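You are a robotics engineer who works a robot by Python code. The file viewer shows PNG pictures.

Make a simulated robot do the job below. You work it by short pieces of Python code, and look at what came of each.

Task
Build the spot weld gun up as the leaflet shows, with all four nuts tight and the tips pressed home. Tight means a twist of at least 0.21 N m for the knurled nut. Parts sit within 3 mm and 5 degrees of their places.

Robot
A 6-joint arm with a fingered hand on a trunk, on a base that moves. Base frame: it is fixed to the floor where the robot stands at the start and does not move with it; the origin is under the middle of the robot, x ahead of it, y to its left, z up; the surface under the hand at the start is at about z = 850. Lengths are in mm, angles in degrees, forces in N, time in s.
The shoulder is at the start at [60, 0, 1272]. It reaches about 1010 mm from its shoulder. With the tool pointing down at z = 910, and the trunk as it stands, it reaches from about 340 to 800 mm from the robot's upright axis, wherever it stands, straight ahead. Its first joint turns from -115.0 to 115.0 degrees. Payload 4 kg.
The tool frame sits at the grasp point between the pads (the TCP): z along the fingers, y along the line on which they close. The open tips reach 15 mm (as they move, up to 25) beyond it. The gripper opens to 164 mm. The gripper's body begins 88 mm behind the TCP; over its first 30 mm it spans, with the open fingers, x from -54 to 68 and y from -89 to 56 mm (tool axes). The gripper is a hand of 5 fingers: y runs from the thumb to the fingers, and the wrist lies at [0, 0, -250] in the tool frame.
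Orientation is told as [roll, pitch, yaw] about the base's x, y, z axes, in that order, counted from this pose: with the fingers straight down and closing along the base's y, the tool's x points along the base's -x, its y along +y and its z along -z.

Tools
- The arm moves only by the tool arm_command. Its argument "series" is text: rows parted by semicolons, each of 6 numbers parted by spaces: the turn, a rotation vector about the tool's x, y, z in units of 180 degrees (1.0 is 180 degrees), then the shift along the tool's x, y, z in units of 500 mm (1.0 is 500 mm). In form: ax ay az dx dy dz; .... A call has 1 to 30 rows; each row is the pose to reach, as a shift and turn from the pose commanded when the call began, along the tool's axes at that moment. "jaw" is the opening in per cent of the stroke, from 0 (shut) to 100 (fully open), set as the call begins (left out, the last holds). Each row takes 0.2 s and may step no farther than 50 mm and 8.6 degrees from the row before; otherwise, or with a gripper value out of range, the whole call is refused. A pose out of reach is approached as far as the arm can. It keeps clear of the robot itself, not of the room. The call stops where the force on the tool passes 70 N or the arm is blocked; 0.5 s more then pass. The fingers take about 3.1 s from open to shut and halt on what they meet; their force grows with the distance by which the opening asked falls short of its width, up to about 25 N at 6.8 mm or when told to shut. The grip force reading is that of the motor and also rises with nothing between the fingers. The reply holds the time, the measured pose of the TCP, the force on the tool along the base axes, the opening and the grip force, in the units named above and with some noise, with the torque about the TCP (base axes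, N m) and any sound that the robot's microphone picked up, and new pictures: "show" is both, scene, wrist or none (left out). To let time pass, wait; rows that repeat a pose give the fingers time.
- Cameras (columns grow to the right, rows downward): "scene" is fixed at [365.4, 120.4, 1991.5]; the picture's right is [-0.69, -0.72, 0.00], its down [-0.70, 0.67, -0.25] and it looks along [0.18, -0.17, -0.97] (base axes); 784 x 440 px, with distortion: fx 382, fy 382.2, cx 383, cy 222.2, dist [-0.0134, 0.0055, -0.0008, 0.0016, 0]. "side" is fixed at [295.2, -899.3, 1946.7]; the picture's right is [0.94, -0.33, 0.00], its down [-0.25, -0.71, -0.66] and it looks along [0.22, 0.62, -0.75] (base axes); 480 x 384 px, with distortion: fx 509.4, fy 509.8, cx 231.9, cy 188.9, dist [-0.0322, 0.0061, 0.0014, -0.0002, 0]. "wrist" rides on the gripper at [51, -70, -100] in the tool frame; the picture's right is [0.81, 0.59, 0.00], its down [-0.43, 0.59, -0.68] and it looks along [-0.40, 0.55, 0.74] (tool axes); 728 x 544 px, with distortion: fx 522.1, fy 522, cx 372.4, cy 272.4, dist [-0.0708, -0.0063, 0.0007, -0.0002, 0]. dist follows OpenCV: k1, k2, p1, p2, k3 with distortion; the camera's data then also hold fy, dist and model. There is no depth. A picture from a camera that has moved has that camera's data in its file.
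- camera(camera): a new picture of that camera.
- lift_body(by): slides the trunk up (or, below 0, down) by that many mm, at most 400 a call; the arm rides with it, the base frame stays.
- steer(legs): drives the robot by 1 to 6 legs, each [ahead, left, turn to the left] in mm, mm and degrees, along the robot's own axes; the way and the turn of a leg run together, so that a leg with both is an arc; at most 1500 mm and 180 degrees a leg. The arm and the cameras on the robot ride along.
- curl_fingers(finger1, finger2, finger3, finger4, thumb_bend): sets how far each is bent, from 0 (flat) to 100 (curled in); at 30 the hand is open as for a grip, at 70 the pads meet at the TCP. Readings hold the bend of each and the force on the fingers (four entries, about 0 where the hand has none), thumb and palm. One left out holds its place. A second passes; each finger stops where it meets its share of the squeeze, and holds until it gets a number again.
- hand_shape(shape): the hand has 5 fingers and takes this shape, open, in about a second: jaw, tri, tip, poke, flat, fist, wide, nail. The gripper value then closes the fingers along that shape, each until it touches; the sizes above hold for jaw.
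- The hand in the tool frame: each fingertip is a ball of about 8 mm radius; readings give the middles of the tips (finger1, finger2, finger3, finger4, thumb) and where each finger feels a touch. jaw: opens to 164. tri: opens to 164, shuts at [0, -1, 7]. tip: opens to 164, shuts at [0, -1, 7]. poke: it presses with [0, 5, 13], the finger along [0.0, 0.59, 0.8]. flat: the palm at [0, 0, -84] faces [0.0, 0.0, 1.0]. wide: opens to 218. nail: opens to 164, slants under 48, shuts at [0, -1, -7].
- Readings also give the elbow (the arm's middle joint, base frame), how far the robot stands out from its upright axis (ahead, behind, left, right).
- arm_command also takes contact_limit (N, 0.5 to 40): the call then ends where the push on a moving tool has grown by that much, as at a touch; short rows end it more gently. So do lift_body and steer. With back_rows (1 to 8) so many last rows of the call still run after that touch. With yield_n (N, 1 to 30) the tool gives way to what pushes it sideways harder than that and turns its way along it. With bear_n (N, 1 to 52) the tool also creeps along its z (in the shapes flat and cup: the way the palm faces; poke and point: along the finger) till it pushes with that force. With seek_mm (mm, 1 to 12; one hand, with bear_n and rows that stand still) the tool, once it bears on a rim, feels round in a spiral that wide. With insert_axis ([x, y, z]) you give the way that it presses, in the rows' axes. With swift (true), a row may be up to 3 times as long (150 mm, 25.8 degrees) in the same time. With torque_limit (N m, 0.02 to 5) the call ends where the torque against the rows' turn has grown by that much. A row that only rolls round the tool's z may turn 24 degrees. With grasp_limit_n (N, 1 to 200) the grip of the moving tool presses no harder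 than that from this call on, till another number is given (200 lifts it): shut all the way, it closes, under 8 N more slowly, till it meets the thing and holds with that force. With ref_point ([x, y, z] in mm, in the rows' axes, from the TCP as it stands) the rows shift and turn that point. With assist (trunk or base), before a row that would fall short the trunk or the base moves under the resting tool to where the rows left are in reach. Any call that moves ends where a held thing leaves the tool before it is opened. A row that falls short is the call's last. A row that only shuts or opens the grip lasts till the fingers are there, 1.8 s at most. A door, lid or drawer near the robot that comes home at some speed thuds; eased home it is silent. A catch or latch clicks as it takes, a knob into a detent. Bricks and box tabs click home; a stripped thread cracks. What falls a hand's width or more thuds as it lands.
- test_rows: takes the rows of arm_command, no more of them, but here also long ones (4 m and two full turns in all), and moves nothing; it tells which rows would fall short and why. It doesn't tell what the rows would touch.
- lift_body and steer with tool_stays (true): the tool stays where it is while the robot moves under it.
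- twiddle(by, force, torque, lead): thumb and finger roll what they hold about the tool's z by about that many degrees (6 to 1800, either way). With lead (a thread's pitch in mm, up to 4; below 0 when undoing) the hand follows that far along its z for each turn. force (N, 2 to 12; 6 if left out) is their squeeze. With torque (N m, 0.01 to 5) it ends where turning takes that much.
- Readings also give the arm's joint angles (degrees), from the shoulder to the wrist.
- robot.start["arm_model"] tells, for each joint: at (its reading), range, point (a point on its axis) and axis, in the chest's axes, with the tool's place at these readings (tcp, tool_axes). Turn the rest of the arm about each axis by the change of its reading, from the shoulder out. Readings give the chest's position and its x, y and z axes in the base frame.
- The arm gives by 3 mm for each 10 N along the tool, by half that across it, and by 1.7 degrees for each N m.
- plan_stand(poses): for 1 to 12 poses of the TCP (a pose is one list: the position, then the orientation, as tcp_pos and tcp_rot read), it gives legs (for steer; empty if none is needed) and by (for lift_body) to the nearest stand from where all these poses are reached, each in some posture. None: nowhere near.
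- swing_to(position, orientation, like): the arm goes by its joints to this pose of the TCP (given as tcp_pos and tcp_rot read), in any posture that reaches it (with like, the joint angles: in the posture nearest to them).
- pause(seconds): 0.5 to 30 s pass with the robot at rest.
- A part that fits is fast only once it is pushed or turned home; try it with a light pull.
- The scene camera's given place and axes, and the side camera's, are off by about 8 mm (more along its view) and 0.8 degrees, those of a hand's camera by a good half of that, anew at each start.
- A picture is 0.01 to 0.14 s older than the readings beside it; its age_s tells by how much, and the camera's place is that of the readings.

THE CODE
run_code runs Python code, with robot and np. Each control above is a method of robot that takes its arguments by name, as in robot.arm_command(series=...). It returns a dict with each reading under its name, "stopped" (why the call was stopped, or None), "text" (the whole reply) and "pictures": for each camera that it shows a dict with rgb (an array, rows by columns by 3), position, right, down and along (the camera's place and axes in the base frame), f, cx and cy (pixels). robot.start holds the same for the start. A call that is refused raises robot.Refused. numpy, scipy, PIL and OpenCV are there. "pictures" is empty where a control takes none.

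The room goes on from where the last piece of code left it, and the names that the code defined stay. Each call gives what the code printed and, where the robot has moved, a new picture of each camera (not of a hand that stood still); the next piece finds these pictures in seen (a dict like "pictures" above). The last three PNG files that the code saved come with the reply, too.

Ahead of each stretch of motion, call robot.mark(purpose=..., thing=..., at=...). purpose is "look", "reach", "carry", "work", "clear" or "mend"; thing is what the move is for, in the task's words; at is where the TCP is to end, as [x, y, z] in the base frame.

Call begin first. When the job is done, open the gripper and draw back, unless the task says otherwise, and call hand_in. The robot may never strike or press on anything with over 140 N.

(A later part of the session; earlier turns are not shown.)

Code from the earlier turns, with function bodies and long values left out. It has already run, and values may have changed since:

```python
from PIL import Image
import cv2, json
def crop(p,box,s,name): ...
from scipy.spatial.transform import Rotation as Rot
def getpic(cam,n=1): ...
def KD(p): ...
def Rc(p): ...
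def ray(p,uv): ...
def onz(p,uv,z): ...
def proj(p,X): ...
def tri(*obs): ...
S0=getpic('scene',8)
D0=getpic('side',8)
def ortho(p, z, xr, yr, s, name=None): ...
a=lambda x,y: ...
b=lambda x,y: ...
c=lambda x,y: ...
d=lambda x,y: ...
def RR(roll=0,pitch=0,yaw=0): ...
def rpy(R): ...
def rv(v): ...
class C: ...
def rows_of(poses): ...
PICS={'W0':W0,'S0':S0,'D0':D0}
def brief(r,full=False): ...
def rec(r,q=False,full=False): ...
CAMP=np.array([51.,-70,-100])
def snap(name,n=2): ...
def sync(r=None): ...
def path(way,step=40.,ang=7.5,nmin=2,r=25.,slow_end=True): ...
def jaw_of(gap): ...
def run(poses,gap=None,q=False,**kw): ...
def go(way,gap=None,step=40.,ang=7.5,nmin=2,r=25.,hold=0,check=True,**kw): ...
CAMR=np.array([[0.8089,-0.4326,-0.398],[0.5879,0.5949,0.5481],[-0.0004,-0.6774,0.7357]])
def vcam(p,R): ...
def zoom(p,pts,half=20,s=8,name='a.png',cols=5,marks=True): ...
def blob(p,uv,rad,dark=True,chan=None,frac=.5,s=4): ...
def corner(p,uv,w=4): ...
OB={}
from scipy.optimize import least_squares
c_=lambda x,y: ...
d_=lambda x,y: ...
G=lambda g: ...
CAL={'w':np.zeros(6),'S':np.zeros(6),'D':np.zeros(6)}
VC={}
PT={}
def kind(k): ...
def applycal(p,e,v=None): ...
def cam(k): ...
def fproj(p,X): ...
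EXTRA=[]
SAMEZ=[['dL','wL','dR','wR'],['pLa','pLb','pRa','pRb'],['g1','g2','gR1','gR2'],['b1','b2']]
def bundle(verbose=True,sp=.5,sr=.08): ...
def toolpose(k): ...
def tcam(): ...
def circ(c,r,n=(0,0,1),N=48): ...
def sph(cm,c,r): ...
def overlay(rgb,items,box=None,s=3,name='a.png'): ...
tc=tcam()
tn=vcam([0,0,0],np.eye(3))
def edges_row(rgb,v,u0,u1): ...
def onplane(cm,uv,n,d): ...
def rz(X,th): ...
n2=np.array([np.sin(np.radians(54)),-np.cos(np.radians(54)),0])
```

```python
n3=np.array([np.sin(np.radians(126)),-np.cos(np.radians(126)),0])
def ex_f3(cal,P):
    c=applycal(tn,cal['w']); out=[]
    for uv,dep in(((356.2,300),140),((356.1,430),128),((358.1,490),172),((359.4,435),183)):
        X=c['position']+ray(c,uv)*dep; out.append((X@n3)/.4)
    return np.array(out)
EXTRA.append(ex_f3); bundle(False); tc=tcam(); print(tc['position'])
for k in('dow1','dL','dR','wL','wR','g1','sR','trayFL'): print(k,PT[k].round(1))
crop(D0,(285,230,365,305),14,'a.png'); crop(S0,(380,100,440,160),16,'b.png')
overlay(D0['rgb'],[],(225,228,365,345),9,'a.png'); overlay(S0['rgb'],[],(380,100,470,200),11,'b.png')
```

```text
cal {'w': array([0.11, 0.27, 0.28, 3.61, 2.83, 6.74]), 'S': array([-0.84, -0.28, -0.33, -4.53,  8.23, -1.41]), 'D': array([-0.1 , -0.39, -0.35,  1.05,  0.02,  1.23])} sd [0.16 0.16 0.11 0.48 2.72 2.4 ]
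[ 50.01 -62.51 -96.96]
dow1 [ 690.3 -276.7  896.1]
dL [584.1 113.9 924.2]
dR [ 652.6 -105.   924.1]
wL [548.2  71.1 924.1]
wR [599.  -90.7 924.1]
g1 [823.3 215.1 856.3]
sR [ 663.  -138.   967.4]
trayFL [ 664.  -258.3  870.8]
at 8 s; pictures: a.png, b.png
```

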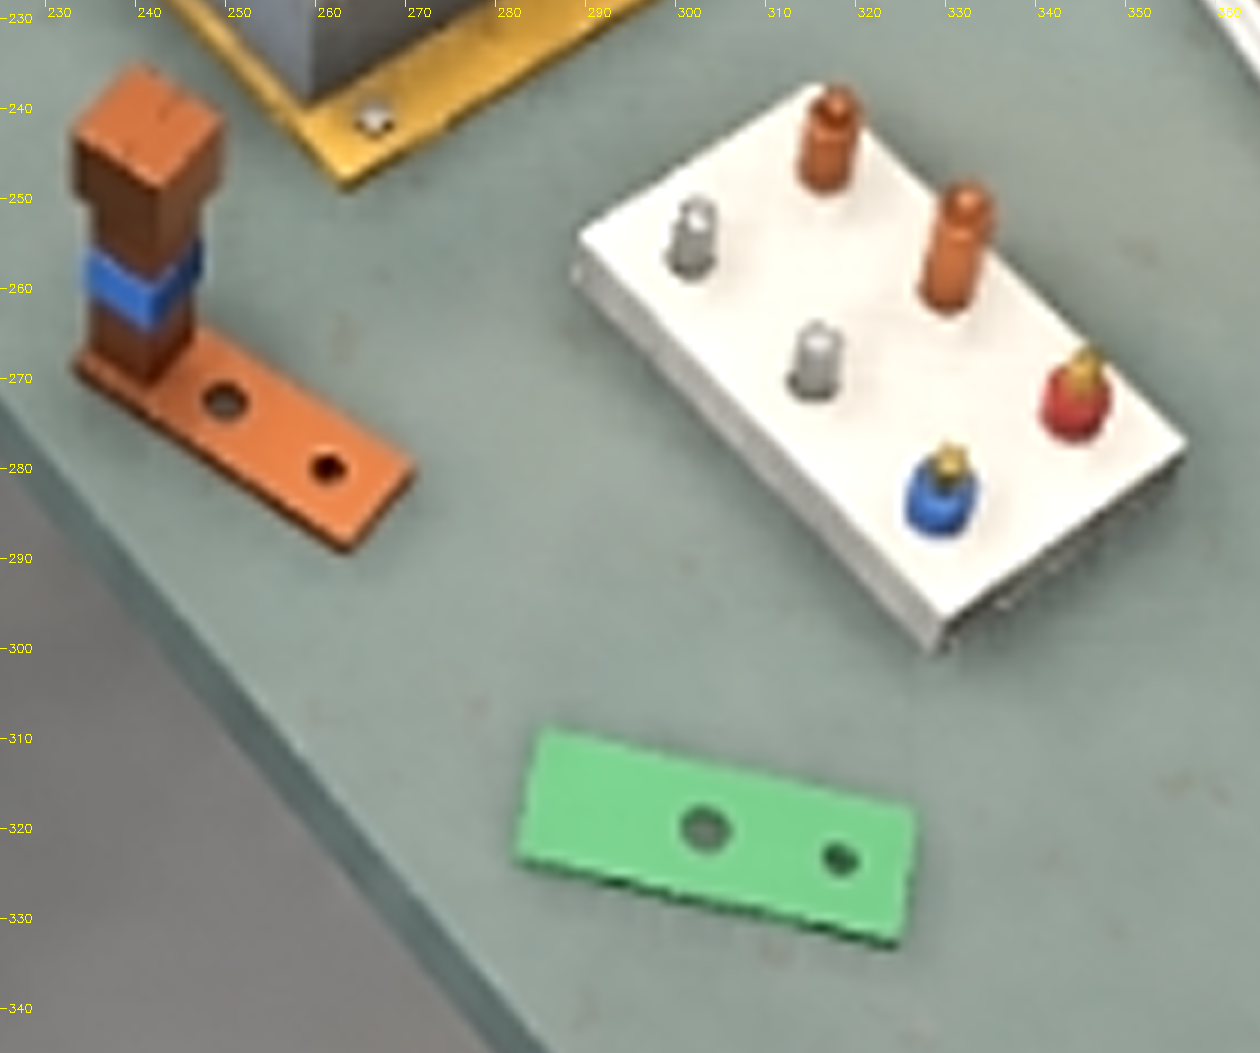

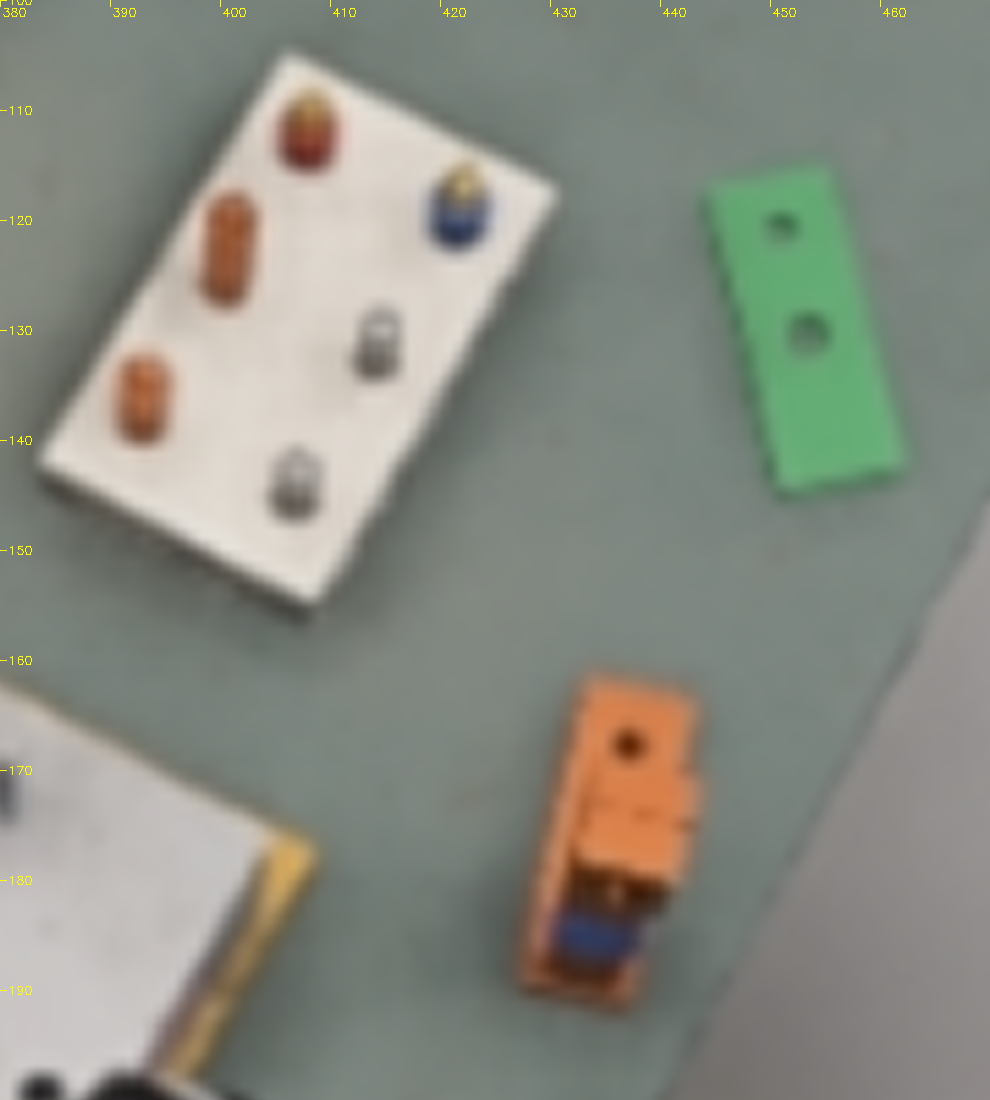

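```python
cS,cD=cam('S0'),cam('D0')
for k,(u,v) in {'dow2':((414.5,129.2),(316.1,265.4)),'shS':((393.1,133.3),(317.9,238.9)),'shL':((401.2,118.6),(332.6,249.4)),'blue':((422.3,115.8),(330.9,278.3)),'red':((408.3,109.2),(346.,267.6)),'armB':((437.8,174.3),(241.3,241.8)),'armBh':((437.2,167.7),(261.3,280)),'trayBR':((406.2,104.3),(357,277)),'trayFR':((430.9,117.2),(329.6,296.6))}.items():
    X,e=tri((cS,u),(cD,v)); PT[k]=X; print(k,X.round(1),e)
print(tri((cS,(393.1,133.3)),(cD,(317.9,238.9)),(cam('T1'),OB['T1']['shS'])))
# gun frame
GU=PT['dL']-PT['dR']; GU[2]=0; print('dL-dR',np.linalg.norm(GU)); GU/=np.linalg.norm(GU); GV=np.array([GU[1],-GU[0],0]); GO=(PT['dL']+PT['dR'])/2
def g2w(u,v,h=0): return GO+GU*u+GV*v+np.array([0,0,h])
def w2g(X): X=np.array(X)-GO; return np.array([X@GU,X@GV,X[2]])
GA=np.degrees(np.arctan2(GV[1],GV[0])); print('gun',GO,GA)
for k in('wL','wR','sR','pLa','pLb','pRa','pRb','b1','b2','yFR'): print(k,w2g(PT[k]).round(1))
print('corner',w2g(onz(cam('W0'),(491,316),GO[2])),w2g(onz(cam('W1b'),(574.5,323.7),GO[2])),w2g(onz(cam('T1'),(603.5,238.5),GO[2])))
def hole_d(k,name,z):
    c=cam(k); uv,ax=blob(PICS[k],OB[k][name],24); X=onz(c,uv,z); return max(ax)*((X-c['position'])@c['along'])/c['f']
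print('hole dia',hole_d('W0','dL',GO[2]),hole_d('W0','wL',GO[2]))
# hand model
TH=[-18,54,126,198,-90]
def finger_chain(tip):
    r,z=np.hypot(tip[0],tip[1]),tip[2]; e=np.array([tip[0],tip[1],0])/max(r,1e-6)
    def fk(q):
        a_=[q[0],q[0]-q[1],q[0]-1.62*q[1]]; P=[np.array([46.,-100])]
        for L,t in zip((61,32.5,22),a_): P.append(P[-1]+L*np.array([np.sin(t),np.cos(t)]))
        return P
    q=least_squares(lambda q:fk(q)[-1]-[r,z],[.3,.5],bounds=([-1,0],[2,2])).x
    return [e*p[0]+[0,0,p[1]] for p in fk(q)]
_HC={}
def hand_spheres(tips):
    key=tuple(np.round(np.ravel(tips),1))
    if key in _HC: return _HC[key]
    S=[];Nn=[]
    for i,t in enumerate(tips):
        P=finger_chain(np.array(t,float))
        for j,(rad0,rad1) in enumerate(((12,11.5),(11.5,10.5),(10.5,8.5))):
            for s in np.linspace(0,1,(9,6,6)[j]): S.append(np.r_[P[j]+(P[j+1]-P[j])*s,rad0+(rad1-rad0)*s]); Nn.append('f%d.%d'%(i+1,j))
    for z in(-99,-120):
        for rr,n in((0,1),(20,6),(41,15)):
            for t in np.arange(n)*2*np.pi/n: S.append([rr*np.cos(t),rr*np.sin(t),z,15]); Nn.append('palm')
    for z in(-150,-180,-210,-250): S.append([0,0,z,48]); Nn.append('wrist')
    S.append([54,-70,-106,19]); Nn.append('cam'); S.append([42,-56,-125,12]); Nn.append('cam')
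    _HC[key]=(np.array(S),Nn); return _HC[key]
def tips_tip(gap,shape='tip'):
    r=gap/2+8; out=[[r*np.cos(np.radians(t)),r*np.sin(np.radians(t)),6.5] for t in TH]
    if shape!='jaw': out[0]=[113,-36.7,-11]; out[3]=[-113,-36.7,-11]
    return out
OBS={}
def cyl(name,c,r,z0,z1): OBS[name]=('c',np.array(c[:2],float),r,z0,z1)
def box(name,c,ang,hx,hy,z0,z1): OBS[name]=('b',np.array(c[:2],float),ang,hx,hy,z0,z1)
def sdist(o,X):
    if o[0]=='c': q=np.stack([np.linalg.norm(X[:,:2]-o[1],axis=1)-o[2],np.abs(X[:,2]-(o[3]+o[4])/2)-(o[4]-o[3])/2],1)
    elif o[0]=='b':
        c,s=np.cos(np.radians(o[2])),np.sin(np.radians(o[2])); d=X[:,:2]-o[1]
        q=np.stack([np.abs(d@[c,s])-o[3],np.abs(d@[-s,c])-o[4],np.abs(X[:,2]-(o[5]+o[6])/2)-(o[6]-o[5])/2],1)
    else: q=np.abs((X-o[1])@o[2])-o[3]
    return np.linalg.norm(np.maximum(q,0),axis=1)+np.minimum(q.max(1),0)
def clear(p,R,tips,skip=(),n=3):
    S,Nn=hand_spheres(tips); X=np.array(p)+S[:,:3]@R.T; out=[]
    for k,o in OBS.items():
        if k in skip: continue
        d=sdist(o,X)-S[:,3]; i=d.argmin(); out.append((round(float(d[i]),1),k,Nn[i]))
    return sorted(out)[:n]
ZT=852.
box('table',[720,30],GA,330,620,800,ZT); box('gun',GO,GA,61,170,ZT,GO[2]); box('gunplate',GO,GA,67,197,ZT,ZT+7); box('cylinder',g2w(80,0)*0+g2w(0,80),GA,25,102,ZT,GO[2]+3)
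for s,nm in((1,'L'),(-1,'R')): cyl('stud'+nm,g2w(s*149.5,0),4,GO[2],GO[2]+44); cyl('cstud'+nm,g2w(s*28,0),4,GO[2],GO[2]+26)
box('tray',(PT['trayFL']+PT['trayBR'])/2,GA,45,75,ZT,870.8)
for k,r_ in(('dow1',6),('dow2',6),('shS',8),('shL',8),('blue',9),('red',9)): cyl(k,PT[k],r_,870,PT[k][2])
box('armB',PT['armB'],30,16,16,ZT,PT['armB'][2])
lb,lr,lt=PT['lBL'],PT['lBR'],PT['lTR']; ex=(lr-lb)/np.linalg.norm(lr-lb); ey=(lt-lr)/np.linalg.norm(lt-lr); OBS['leaflet']=('o',(lb+lt)/2,np.array([ex,ey,np.cross(ex,ey)]).T,np.array([211,151,3.]))
for ps in range(-100,40,10): print(ps,clear(PT['dow1']+[0,0,-2],RR(0,0,ps),tips_tip(30),skip=('dow1',)))
```

```text
dow2 [ 706.2 -323.5  895.5] [array([0.1, 0.2]), array([ 0.3, -0.1])]
shS [ 738.1 -260.8  908. ] [array([0.1, 0.1]), array([ 0.1, -0. ])]
shL [ 752.9 -308.5  920.4] [array([-0., -0.]), array([-0.1,  0. ])]
blue [ 721.1 -371.   901.6] [array([0., 0.]), array([ 0., -0.])]
red [ 768.5 -355.5  900.8] [array([-0.1, -0.1]), array([-0.2,  0.1])]
armB [ 539.4 -245.5  964.7] [array([-0., -0.]), array([-0.,  0.])]
armBh [ 574.4 -298.5  858.5] [array([0., 0.]), array([ 0., -0.])]
trayBR [ 794.7 -374.4  874.2] [array([0.1, 0.1]), array([ 0.2, -0.1])]
trayFR [ 707.9 -400.9  872.9] [array([0., 0.]), array([ 0., -0.])]
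(array([ 746.66, -277.39,  903.97]), [array([ 2. , -4.5]), array([5.9, 5.1]), array([70.4, 51.8])])
dL-dR 229.32731763967595
gun [618.34   4.45 924.15] 17.391242755664308
wL [ 84.6 -47.   -0. ]
wR [-85.  -46.8  -0. ]
sR [-149.3    0.    43.2]
pLa [11.8 16.8  5.2]
pLb [43.5 16.9  5.2]
pRa [-44.1  16.8   5.2]
pRb [-12.6  16.8   5.2]
b1 [-194.   -50.6  -60.3]
b2 [-193.9   48.6  -60.3]
yFR [-205.5  -69.9  -65.5]
corner [179.97 -64.57   0.  ] [179.76  54.78   0.  ] [-179.23  -65.42    0.  ]
hole dia 12.664247226582562 12.620861329964074
-100 [(-6.9, 'shS', 'f2.1'), (-5.9, 'gun', 'f1.2'), (7.6, 'dow2', 'f3.1')]
-90 [(-7.5, 'gun', 'f1.2'), (-1.6, 'shS', 'f2.1'), (5.6, 'shL', 'f3.1')]
-80 [(-5.5, 'gun', 'f1.2'), (3.9, 'shL', 'f3.1'), (5.0, 'shS', 'f2.1')]
-70 [(0.1, 'gun', 'f1.2'), (6.3, 'shL', 'f3.1'), (8.3, 'tray', 'f2.2')]
-60 [(2.9, 'shS', 'f3.1'), (4.9, 'blue', 'f4.2'), (8.3, 'tray', 'f2.2')]
-50 [(-3.5, 'shS', 'f3.1'), (3.3, 'blue', 'f4.2'), (8.3, 'tray', 'f2.2')]
-40 [(-7.8, 'shS', 'f3.1'), (8.3, 'tray', 'f2.2'), (9.8, 'red', 'f4.2')]
-30 [(-7.5, 'shS', 'f3.1'), (-4.2, 'red', 'f4.2'), (4.3, 'armB', 'f1.2')]
-20 [(-2.9, 'shS', 'f3.1'), (0.0, 'red', 'f4.2'), (8.3, 'tray', 'f2.2')]
-10 [(3.6, 'shS', 'f3.1'), (8.3, 'tray', 'f2.2'), (9.6, 'dow2', 'f5.1')]
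0 [(4.2, 'dow2', 'f5.1'), (8.3, 'tray', 'f2.2'), (10.7, 'shS', 'f3.1')]
10 [(0.5, 'dow2', 'f5.1'), (8.3, 'tray', 'f2.2'), (17.6, 'shS', 'f3.1')]
20 [(-0.6, 'dow2', 'f5.1'), (8.3, 'tray', 'f2.2'), (23.9, 'shS', 'f3.2')]
30 [(1.2, 'dow2', 'f5.1'), (8.3, 'tray', 'f2.2'), (21.1, 'shL', 'f5.1')]
at 8 s; pictures: none, as the robot has not moved
```

```python
OB['T1']['shL']=OB['T1'].pop('shS')
box('gun',g2w(0,-5),GA,60,180,ZT,GO[2]); box('gunplate',g2w(0,-1),GA,69,206,ZT,ZT+7)
def sync(r=None):
    r=r or C.last; R=RR(*r['tcp_rot']); F=R.T@np.array(r['ft_force'],float); F=np.where(np.abs(F)>1.5,F,0)
    C.p=np.array(r['tcp_pos'],float)-R@(F*[.15,.15,.3]); C.R=R
def run(poses,gap=None,q=False,resync=None,**kw):
    if gap is not None: kw['jaw']=jaw_of(gap)
    far=np.linalg.norm(np.array(poses[-1][0])-C.p)>25 or np.degrees(Rot.from_matrix(C.R.T@poses[-1][1]).magnitude())>10
    r=robot.arm_command(series=rows_of(poses),**kw); rec(r,q)
    if resync or r['stopped'] or any(k in kw for k in('bear_n','yield_n','seek_mm')) or 'short' in r['text'] or (far and resync is None and np.linalg.norm(r['ft_force'])<3): sync(r)
    else: C.p,C.R=np.array(poses[-1][0],float),poses[-1][1]
    return r
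_brief=brief
def brief(r,full=False):
    _brief({k:v for k,v in r.items() if not k.startswith('joints allow')},full)
sync()
PIN=np.array([0,-1.,0])
def tcp_for(X,R,off=PIN): return np.array(X,float)-R@np.array(off,float)
Rg=RR(0,0,-5)
robot.mark(purpose='reach',thing='first steel dowel',at=[690,-276,894])
r=go([(tcp_for([*PT['dow1'][:2],925],Rg),Rg)],gap=22,step=30)
print(r['fingertips'])
p=snap('T2',2); c=cam('T2')
def cylw(c,r,z0,z1,cm):
    a_=circ([c[0],c[1],z0],r); b_=circ([c[0],c[1],z1],r); return [(cm,a_,(255,255,0)),(cm,b_,(0,255,255))]
overlay(p['rgb'],cylw(PT['dow1'],6,870.8,896.1,c)+[(tc,sph(tc,f,8),(255,0,255)) for f in r['fingertips'][1:3]+r['fingertips'][4:]],(180,0,560,330),3.5,'a.png');
```

```text
t=10.0 pos [690.6, -275.3, 924.3] rot [-0.1, 0.2, -5.3] F [0.1, 0.8, 0.0] T [-0.01, 0.0, -0.03] gap 22.3 gf 0.0 ff [0.1, 0.0, 0.0, 0.0, 0.1, 0.0]
[[112.7, -35.9, -10.3], [10.9, 14.8, 6.1], [-10.1, 15.3, 6.2], [-113.4, -35.8, -11.4], [0.6, -18.9, 5.7]]
at 10 s; pictures: scene, wrist, side, a.png
```

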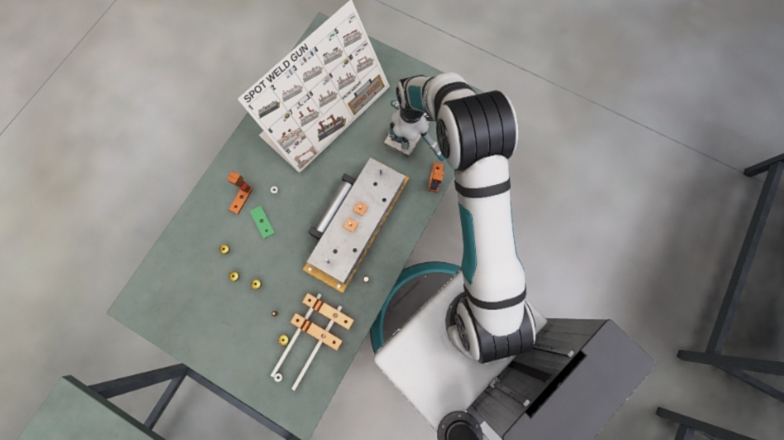

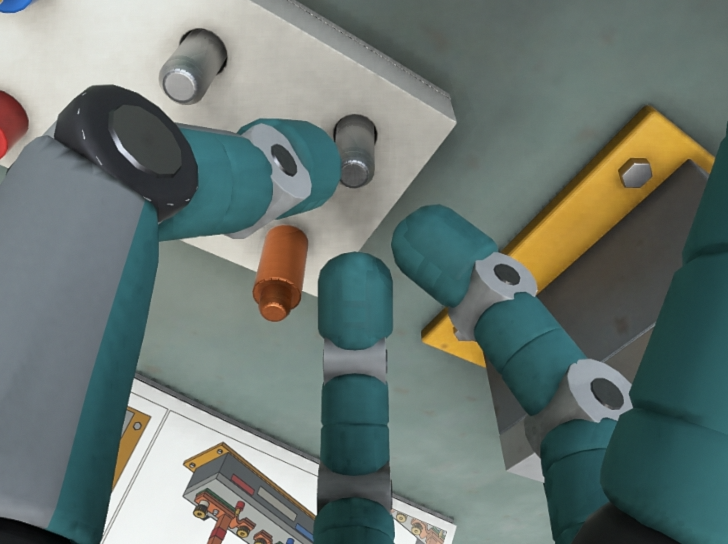

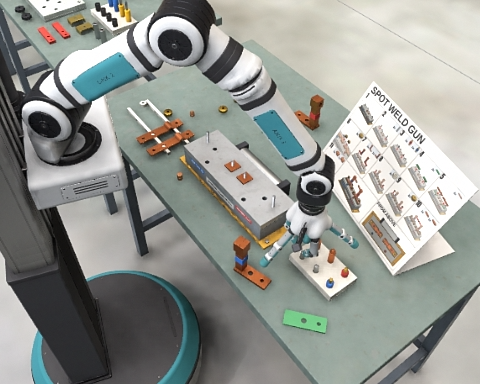

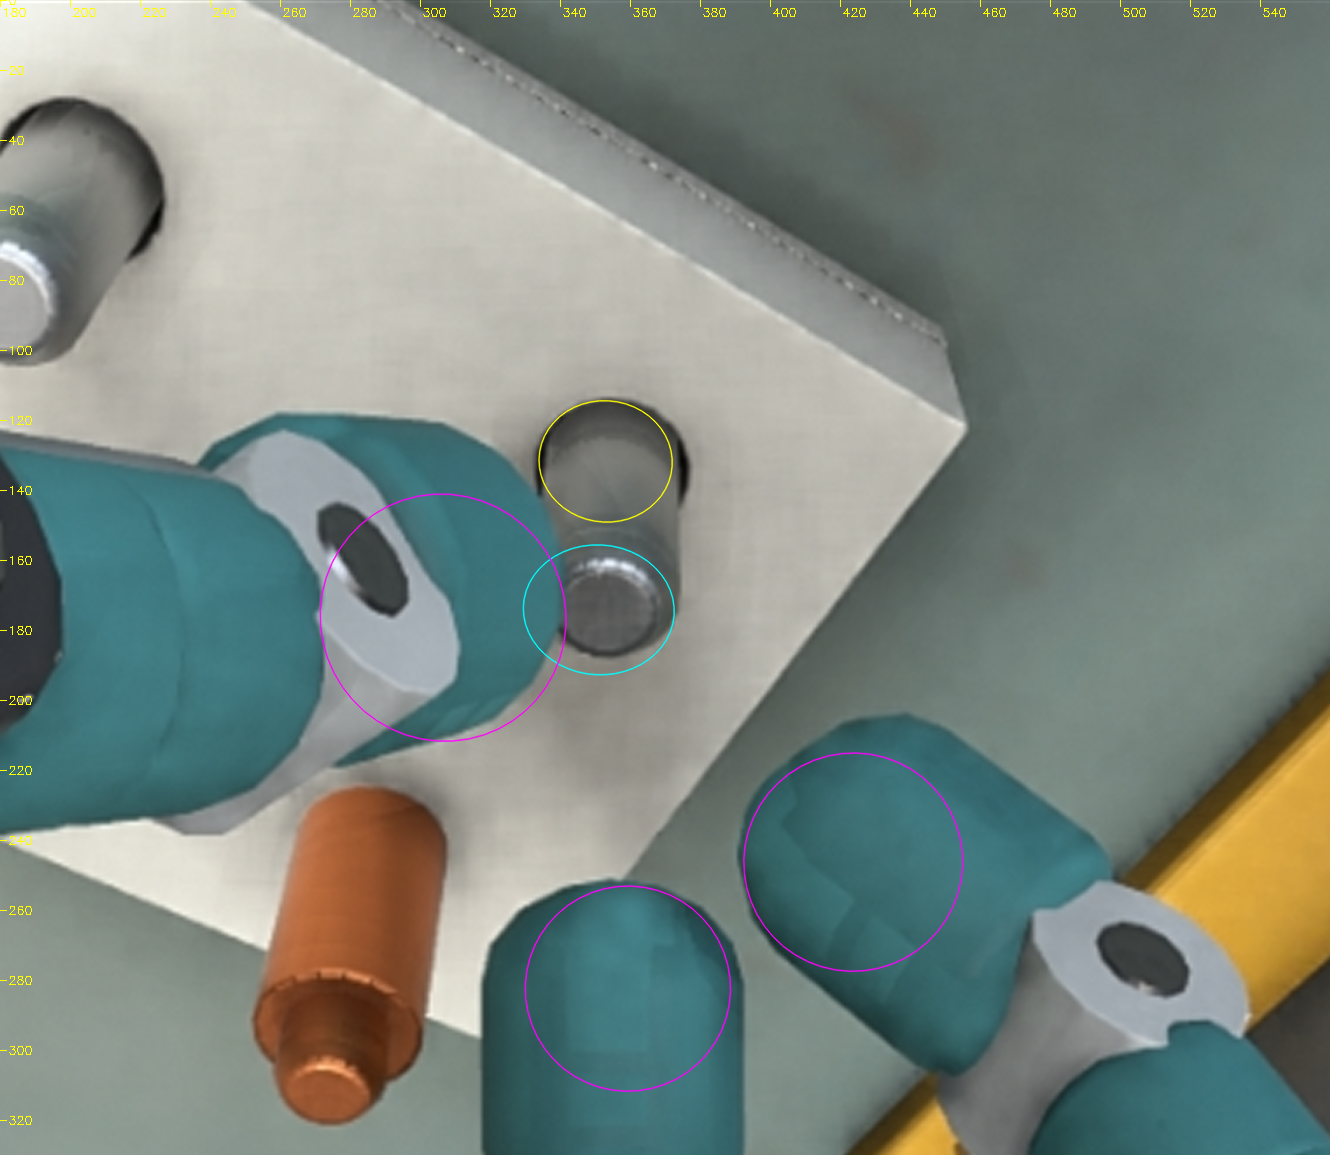

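```python
p=PICS['T2']; OB['T2']={'dow1':np.array([353.8,174.3]),'trayFL':corner(p,(456,122)),'b1':np.array([635.5,175.5]),'shS':np.array([274.,312.3]),'dow2':np.array([180.,85.5])}
OB['S0'].update(dow2=np.array([414.5,129.2]),shS=np.array([393.1,133.3]),shL=np.array([401.2,118.6])); OB['D0'].update(dow2=np.array([316.1,265.4]),shS=np.array([317.9,238.9]),shL=np.array([332.6,249.4]))
zoom(p,OB['T2'],25,6,'a.png')
bundle(False); tc=tcam(); print({k:PT[k].round(1) for k in('dow1','dow2','shS','shL','dL','dR','wL','wR')},VC['T2'])
tp=tcp_for([*PT['dow1'][:2],PT['dow1'][2]-2],Rg)
r=go([(tp,Rg)],step=15,contact_limit=5)
if not r['stopped']:
    r=run([(C.p,C.R)],gap=0); print(r['text'])
    snap('T3',1)
```

```text
cal {'w': array([0.17, 0.25, 0.29, 3.63, 3.5 , 6.97]), 'S': array([-0.84, -0.28, -0.27, -4.89,  8.56, -1.63]), 'D': array([-0.13, -0.41, -0.28,  1.72, -1.03,  0.38])} sd [0.14 0.15 0.1  0.47 2.54 2.39]
{'dow1': array([ 690.4, -275.9,  895.7]), 'dow2': array([ 705.6, -323.8,  895. ]), 'shS': array([ 738.3, -260.9,  908. ]), 'shL': array([ 753.1, -308.9,  920.1]), 'dL': array([584.4, 114.3, 924.2]), 'dR': array([ 652.8, -104.7,  924.2]), 'wL': array([548.5,  71.5, 924.2]), 'wR': array([599.2, -90.3, 924.2])} [-0.    0.01  0.02  0.11 -0.24  0.1 ]
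t=11.5 pos [689.9, -275.2, 896.3] rot [0.3, -0.1, -4.7] F [0.7, -0.4, 0.2] T [0.01, 0.0, 0.01] gap 22.2 gf 0.1 ff [0.0, 0.0, 0.0, 0.0, 0.0, 0.0]
t=13.0 pos [689.5, -275.2, 896.2] rot [0.3, -0.1, -4.7] F [0.0, 0.1, 0.0] T [-0.01, 0.01, -0.03] gap 8.0 gf 17.6 ff [0.0, 9.8, 10.6, 0.0, 16.2, 0.1]
    mean force : [0.14, -0.05, 0.36]
    touch : [None, [2.9, 4.2, 6.8], [-4.4, 4.4, 6.9], None, [-1.1, -6.9, 5.4]]
t: 13.0
tcp_pos: [689.5, -275.2, 896.2]
tcp_rot: [0.3, -0.1, -4.7]
ft_force: [0.0, 0.1, 0.0]
mean force: [0.14, -0.05, 0.36]
torque: [-0.01, 0.01, -0.03]
finger_gap: 8.0
gripper_force: 17.6
shape: tip
bend: [14.0, 69.0, 69.0, 14.0, 67.0]
finger forces: [0.0, 9.8, 10.6, 0.0, 16.2, 0.1]
fingertips: [[102.6, -33.6, -3.5], [6.5, 7.5, 5.8], [-6.2, 8.6, 7.4], [-102.3, -35.1, -3.3], [-0.7, -12.9, 5.6]]
touch: [-, [2.9, 4.2, 6.8], [-4.4, 4.4, 6.9], -, [-1.1, -6.9, 5.4]]
joint angles: [30.0, 50.8, 0.0, 96.2, 0.5, 33.0, -115.7]
elbow: [467.5, -148.0, 1466.2]
joints allow a turn about the tool's z of: [280.0, -50.0]
trunk travel left (down, up): [-800.0, 190.0]
robot x, y, heading: [149.8, -1.9, 0.2]
stands out: [653.0, 331.0, 308.0, 367.0]
chest position: [151.8, 0.3, 1270.5]
chest axes: [[1.0, 0.0, -0.0017], [0.0, 1.0, 0.0003], [0.0017, -0.0003, 1.0]]
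at 13 s; pictures: scene, wrist, side, a.png
```

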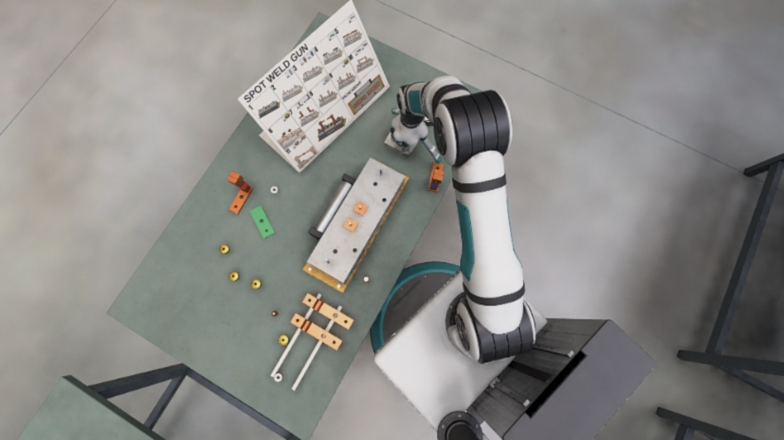

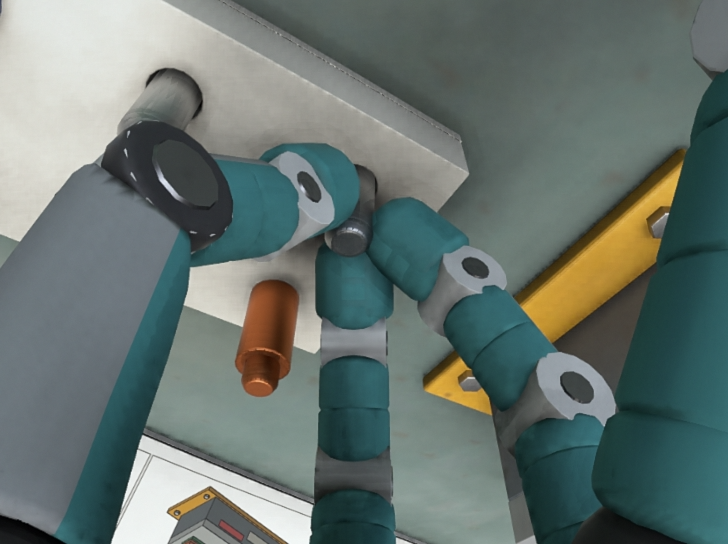

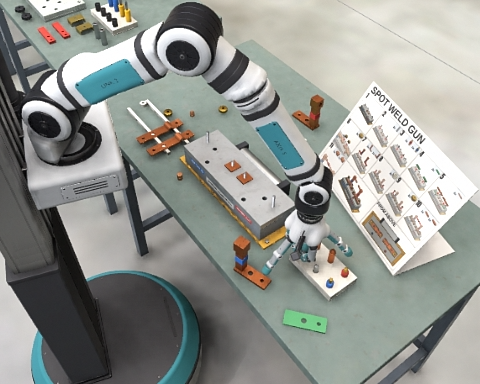

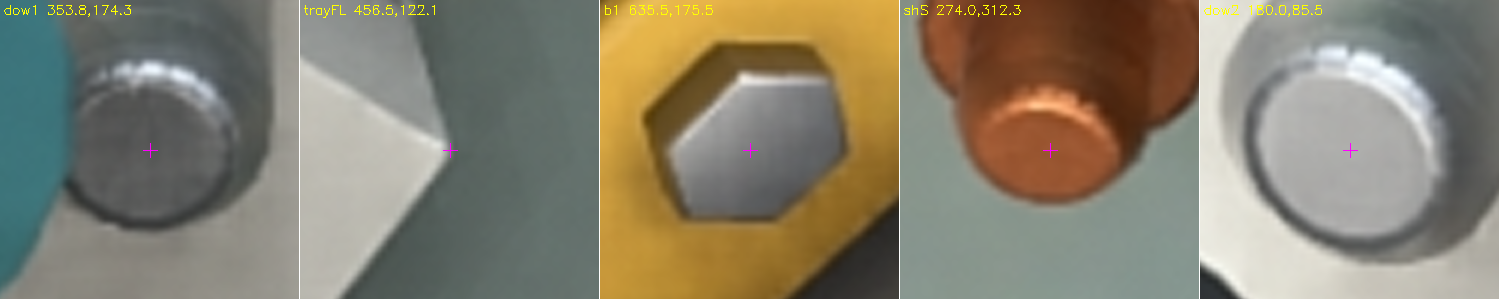

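```python
def setgun():
    global GU,GV,GO,GA
    GU=PT['dL']-PT['dR']; GU[2]=0; GU/=np.linalg.norm(GU); GV=np.array([GU[1],-GU[0],0]); GO=(PT['dL']+PT['dR'])/2; GA=np.degrees(np.arctan2(GV[1],GV[0]))
setgun()
def tips_tip(gap,shape='tip',closed=False):
    r=gap/2+8; out=[[r*np.cos(np.radians(t)),r*np.sin(np.radians(t)),6.5] for t in TH]
    if shape!='jaw':
        out[0]=[102.6,-33.6,-3.5] if closed else [113,-36.7,-11]; out[3]=[-out[0][0]]+out[0][1:]
    return out
def scan(X,gaps,skip=(),yaws=range(-150,40,10),shape='tip',n=2,off=PIN):
    for ps in yaws:
        R=RR(0,0,ps); o=[]
        for i,g in enumerate(gaps): o+=clear(tcp_for(X,R,off),R,tips_tip(g,shape,i==0),skip=skip,n=n)
        print(ps,sorted(o)[:n+1])
for h in('dR','dL'): print(h); scan(PT[h]+[0,0,20],(10,22),skip=('gun',))
overlay(PICS['T3']['rgb'],cylw(PT['dow1'],6,870.8,895.7,cam('T3')),(280,130,440,300),6,'a.png');
```

```text
dR
-150 [(-1.7, 'studR', 'f3.1'), (-1.2, 'studR', 'f3.1'), (12.1, 'cylinder', 'f1.2')]
-140 [(-7.6, 'studR', 'f3.1'), (-7.2, 'studR', 'f3.1'), (12.1, 'cylinder', 'f1.2')]
-130 [(-13.2, 'studR', 'f3.1'), (-13.1, 'studR', 'f3.1'), (12.1, 'cylinder', 'f1.2')]
-120 [(-10.0, 'studR', 'f3.1'), (-9.6, 'studR', 'f3.1'), (12.1, 'cylinder', 'f1.2')]
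-110 [(-4.0, 'studR', 'f3.1'), (-3.6, 'studR', 'f3.1'), (19.1, 'cylinder', 'f1.2')]
-100 [(1.8, 'studR', 'f3.1'), (2.4, 'studR', 'f3.1'), (11.7, 'cstudR', 'f1.2')]
-90 [(5.8, 'cstudR', 'f1.2'), (7.2, 'studR', 'f3.1'), (7.9, 'studR', 'f3.2')]
-80 [(11.8, 'cstudR', 'f1.2'), (12.1, 'studR', 'f3.1'), (13.0, 'studR', 'f3.2')]
-70 [(16.5, 'studR', 'f3.2'), (17.3, 'studR', 'f3.2'), (24.4, 'cstudR', 'f1.2')]
-60 [(20.1, 'studR', 'f3.2'), (20.9, 'studR', 'f3.2'), (30.7, 'cylinder', 'f2.2')]
-50 [(19.3, 'studR', 'f5.2'), (20.1, 'studR', 'f5.2'), (28.5, 'cylinder', 'f3.2')]
-40 [(15.7, 'studR', 'f5.2'), (16.5, 'studR', 'f5.2'), (25.6, 'cylinder', 'f3.2')]
-30 [(11.3, 'studR', 'f5.1'), (12.1, 'studR', 'f5.2'), (24.0, 'cylinder', 'f3.2')]
-20 [(6.5, 'studR', 'f5.1'), (7.1, 'studR', 'f5.2'), (24.0, 'cylinder', 'f3.1')]
-10 [(1.1, 'studR', 'f5.1'), (1.5, 'studR', 'f5.1'), (25.5, 'cylinder', 'f3.1')]
0 [(-4.6, 'studR', 'f5.1'), (-4.2, 'studR', 'f5.1'), (27.7, 'cylinder', 'f3.1')]
10 [(-10.3, 'studR', 'f5.1'), (-9.9, 'studR', 'f5.1'), (30.7, 'cylinder', 'f3.1')]
20 [(-12.8, 'studR', 'f5.1'), (-11.6, 'studR', 'f5.1'), (34.4, 'cylinder', 'f3.2')]
30 [(-6.8, 'studR', 'f5.1'), (-6.7, 'studR', 'f5.1'), (21.6, 'cylinder', 'f4.2')]
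dL
-150 [(-7.6, 'studL', 'f5.1'), (-7.3, 'studL', 'f5.1'), (28.9, 'cylinder', 'f2.1')]
-140 [(-2.0, 'studL', 'f5.1'), (-1.6, 'studL', 'f5.1'), (26.3, 'cylinder', 'f2.1')]
-130 [(3.6, 'studL', 'f5.1'), (4.1, 'studL', 'f5.1'), (24.5, 'cylinder', 'f2.2')]
-120 [(8.6, 'studL', 'f5.1'), (9.4, 'studL', 'f5.2'), (23.8, 'cylinder', 'f2.1')]
-110 [(13.2, 'studL', 'f5.1'), (14.0, 'studL', 'f5.2'), (24.7, 'cylinder', 'f2.2')]
-100 [(17.1, 'studL', 'f5.2'), (18.0, 'studL', 'f5.2'), (27.1, 'cylinder', 'f2.2')]
-90 [(20.2, 'studL', 'f5.2'), (21.2, 'studL', 'f5.2'), (30.5, 'cylinder', 'f2.2')]
-80 [(18.0, 'studL', 'f2.2'), (18.8, 'studL', 'f2.2'), (28.9, 'cylinder', 'f3.2')]
-70 [(14.0, 'studL', 'f2.2'), (14.9, 'studL', 'f2.2'), (17.1, 'cstudL', 'f4.2')]
-60 [(6.9, 'cstudL', 'f4.2'), (9.4, 'studL', 'f2.1'), (10.2, 'studL', 'f2.2')]
-50 [(4.3, 'studL', 'f2.1'), (5.0, 'studL', 'f2.2'), (7.2, 'cstudL', 'f4.2')]
-40 [(-1.2, 'studL', 'f2.1'), (-0.7, 'studL', 'f2.1'), (17.8, 'cstudL', 'f4.2')]
-30 [(-7.1, 'studL', 'f2.1'), (-6.6, 'studL', 'f2.1'), (14.0, 'cylinder', 'f4.2')]
-20 [(-13.0, 'studL', 'f2.1'), (-12.7, 'studL', 'f2.1'), (12.1, 'cylinder', 'f4.2')]
-10 [(-10.7, 'studL', 'f2.1'), (-10.3, 'studL', 'f2.1'), (12.1, 'cylinder', 'f4.2')]
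0 [(-4.8, 'studL', 'f2.1'), (-4.3, 'studL', 'f2.1'), (12.1, 'cylinder', 'f4.2')]
10 [(0.9, 'studL', 'f2.1'), (1.6, 'studL', 'f2.2'), (12.1, 'cylinder', 'f4.2')]
20 [(4.2, 'studL', 'f3.1'), (4.9, 'studL', 'f3.2'), (12.1, 'cylinder', 'f4.2')]
30 [(-1.2, 'studL', 'f3.1'), (-0.6, 'studL', 'f3.1'), (12.5, 'cylinder', 'f4.2')]
at 13 s; pictures: a.png
```

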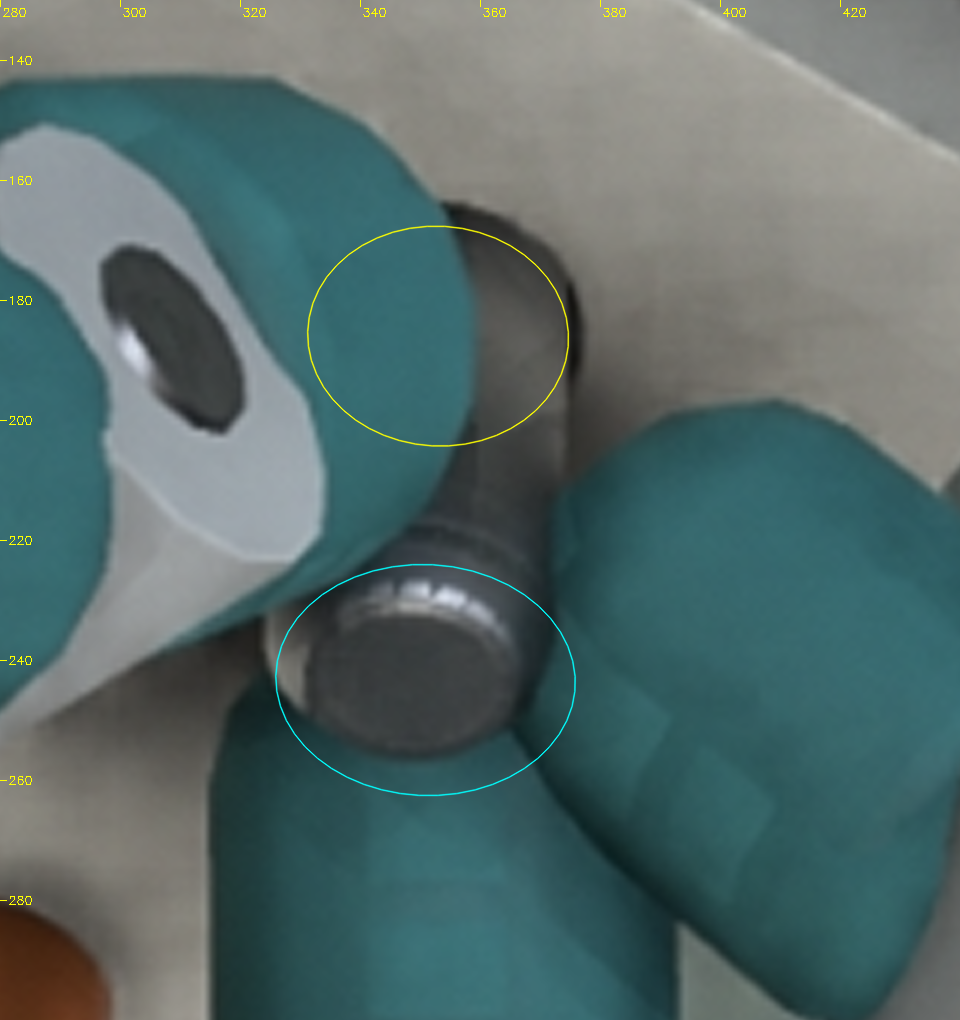

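```python
Rp=RR(0,0,-45)
robot.mark(purpose='carry',thing='first steel dowel',at=[653,-105,945])
p0=C.p.copy(); OFF=np.array([-.5,-1.5,0])
ps=[(p0+[0,0,z],C.R) for z in(5,14,26)]
sv=(C.p.copy(),C.R.copy()); C.p=p0+[0,0,26]
tp=tcp_for(PT['dR']+[0,0,68],Rp,OFF)
ps+=path([(p0+[0,0,135],RR(0,0,-15)),(tp+[0,0,40],Rp),(tp,Rp)],r=45); C.p,C.R=sv
r=run(ps)
p=snap('P1',2); c=cam('P1')
overlay(p['rgb'],[(c,circ(PT['dR'],6.3),(255,255,0))],(280,70,440,280),5,'a.png');
print(r['fingertips'])
```

```text
t=16.5 pos [655.5, -102.8, 991.2] rot [-0.2, -0.2, -45.4] F [-0.1, -0.5, -0.2] T [0.03, -0.01, 0.03] gap 8.4 gf 17.9 ff [0.1, 9.3, 11.8, 0.0, 17.6, 0.0]
    touch : [None, [3.1, 3.9, 6.9], [-4.0, 4.4, 6.6], None, [-1.6, -6.8, 6.1]]
[[88.4, -29.0, 5.2], [6.5, 7.5, 5.8], [-7.8, 8.1, 6.7], [-88.0, -29.0, 5.0], [0.6, -10.9, 6.3]]
at 17 s; pictures: scene, wrist, side, a.png
```

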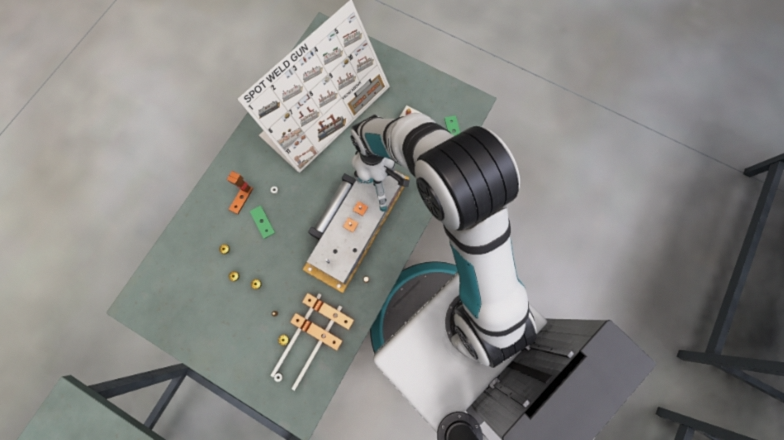

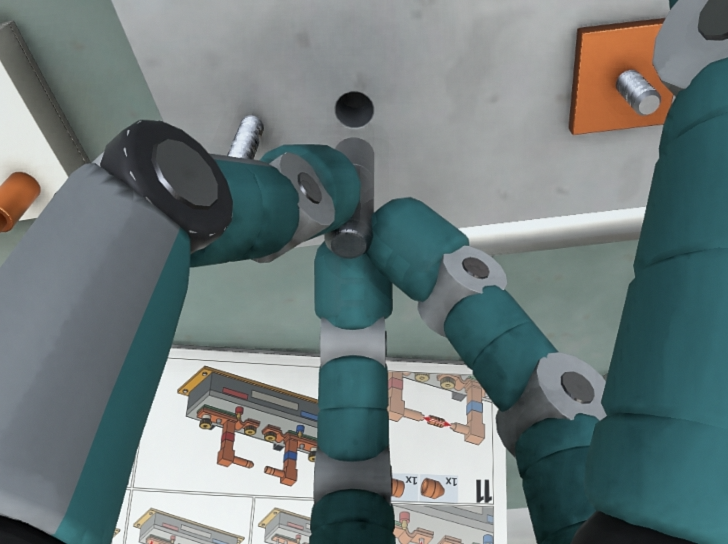

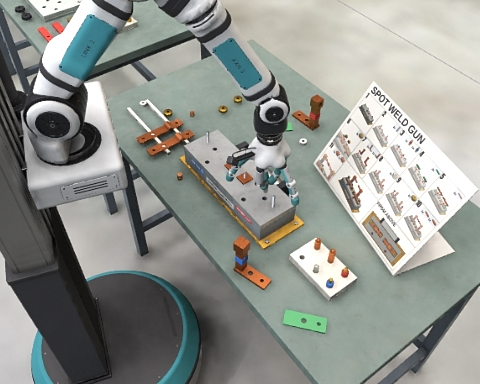

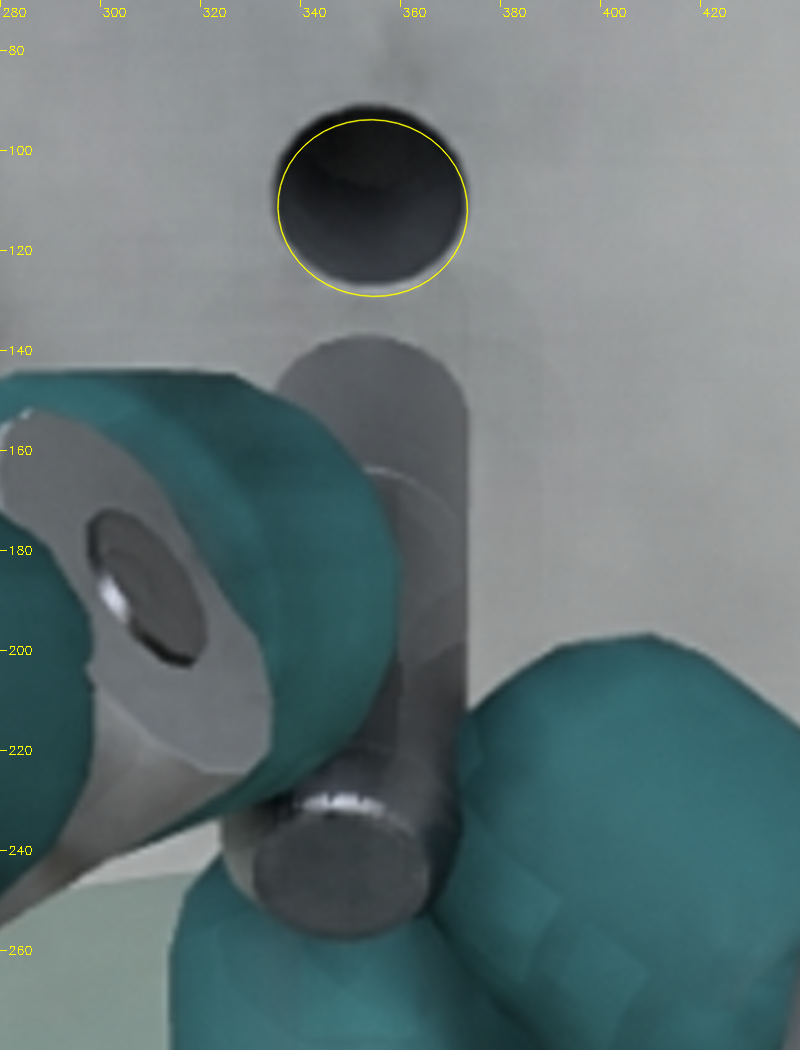

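```python
def tips_tip(gap,shape='tip',closed=False):
    r=gap/2+8; out=[[r*np.cos(np.radians(t)),r*np.sin(np.radians(t)),6.5] for t in TH]
    if shape!='jaw':
        out[0]=[86,-28,7] if closed else [113,-36.7,-11]; out[3]=[-out[0][0]]+out[0][1:]
    return out
p=PICS['P1']; OB['P1']={'dR':blob(p,(354,109),27,frac=.6)[0],'pRa':corner(p,(573,135))}
zoom(p,OB['P1'],25,6,'b.png')
bundle(False); tc=tcam(); setgun(); print({k:PT[k].round(1) for k in('dow2','dL','dR','wL','wR')},VC['P1'])
top=onz(tc,(348.3,245.3),.5); print('top in tool',top)
overlay(p['rgb'],[(tc,circ(top+[0,0,z],r_),(255,255,0)) for z,r_ in((0,4.2),(5,6),(35,6),(40,4.5))]+[(cam('P1'),circ(PT['dR'],6.3),(0,255,255))],(280,70,440,280),5,'a.png');
scan(PT['dR']+[0,0,20],(10,22),skip=(),yaws=(-60,-45,-35))
```

```text
cal {'w': array([0.18, 0.28, 0.31, 3.62, 4.88, 6.49]), 'S': array([-0.89, -0.33, -0.3 , -4.26,  7.22, -3.16]), 'D': array([-0.11, -0.44, -0.28,  2.35, -1.82,  0.09])} sd [0.14 0.15 0.1  0.47 2.33 2.43]
{'dow2': array([ 705.8, -323.3,  896.4]), 'dL': array([584.4, 114.6, 925.9]), 'dR': array([ 652.6, -104.8,  925.8]), 'wL': array([548.6,  71.9, 925.8]), 'wR': array([599.3, -90. , 925.8])} [-0.   -0.01 -0.01  0.34 -0.03  0.05]
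top in tool [-2.94  1.5   0.5 ]
-60 [(6.5, 'gun', 'f1.2'), (6.7, 'gun', 'f2.2'), (19.9, 'studR', 'f3.2')]
-45 [(6.5, 'gun', 'f1.2'), (6.7, 'gun', 'f2.2'), (17.6, 'studR', 'f5.2')]
-35 [(6.7, 'gun', 'f2.2'), (6.7, 'gun', 'f3.2'), (13.7, 'studR', 'f5.1')]
at 17 s; pictures: b.png, a.png
```

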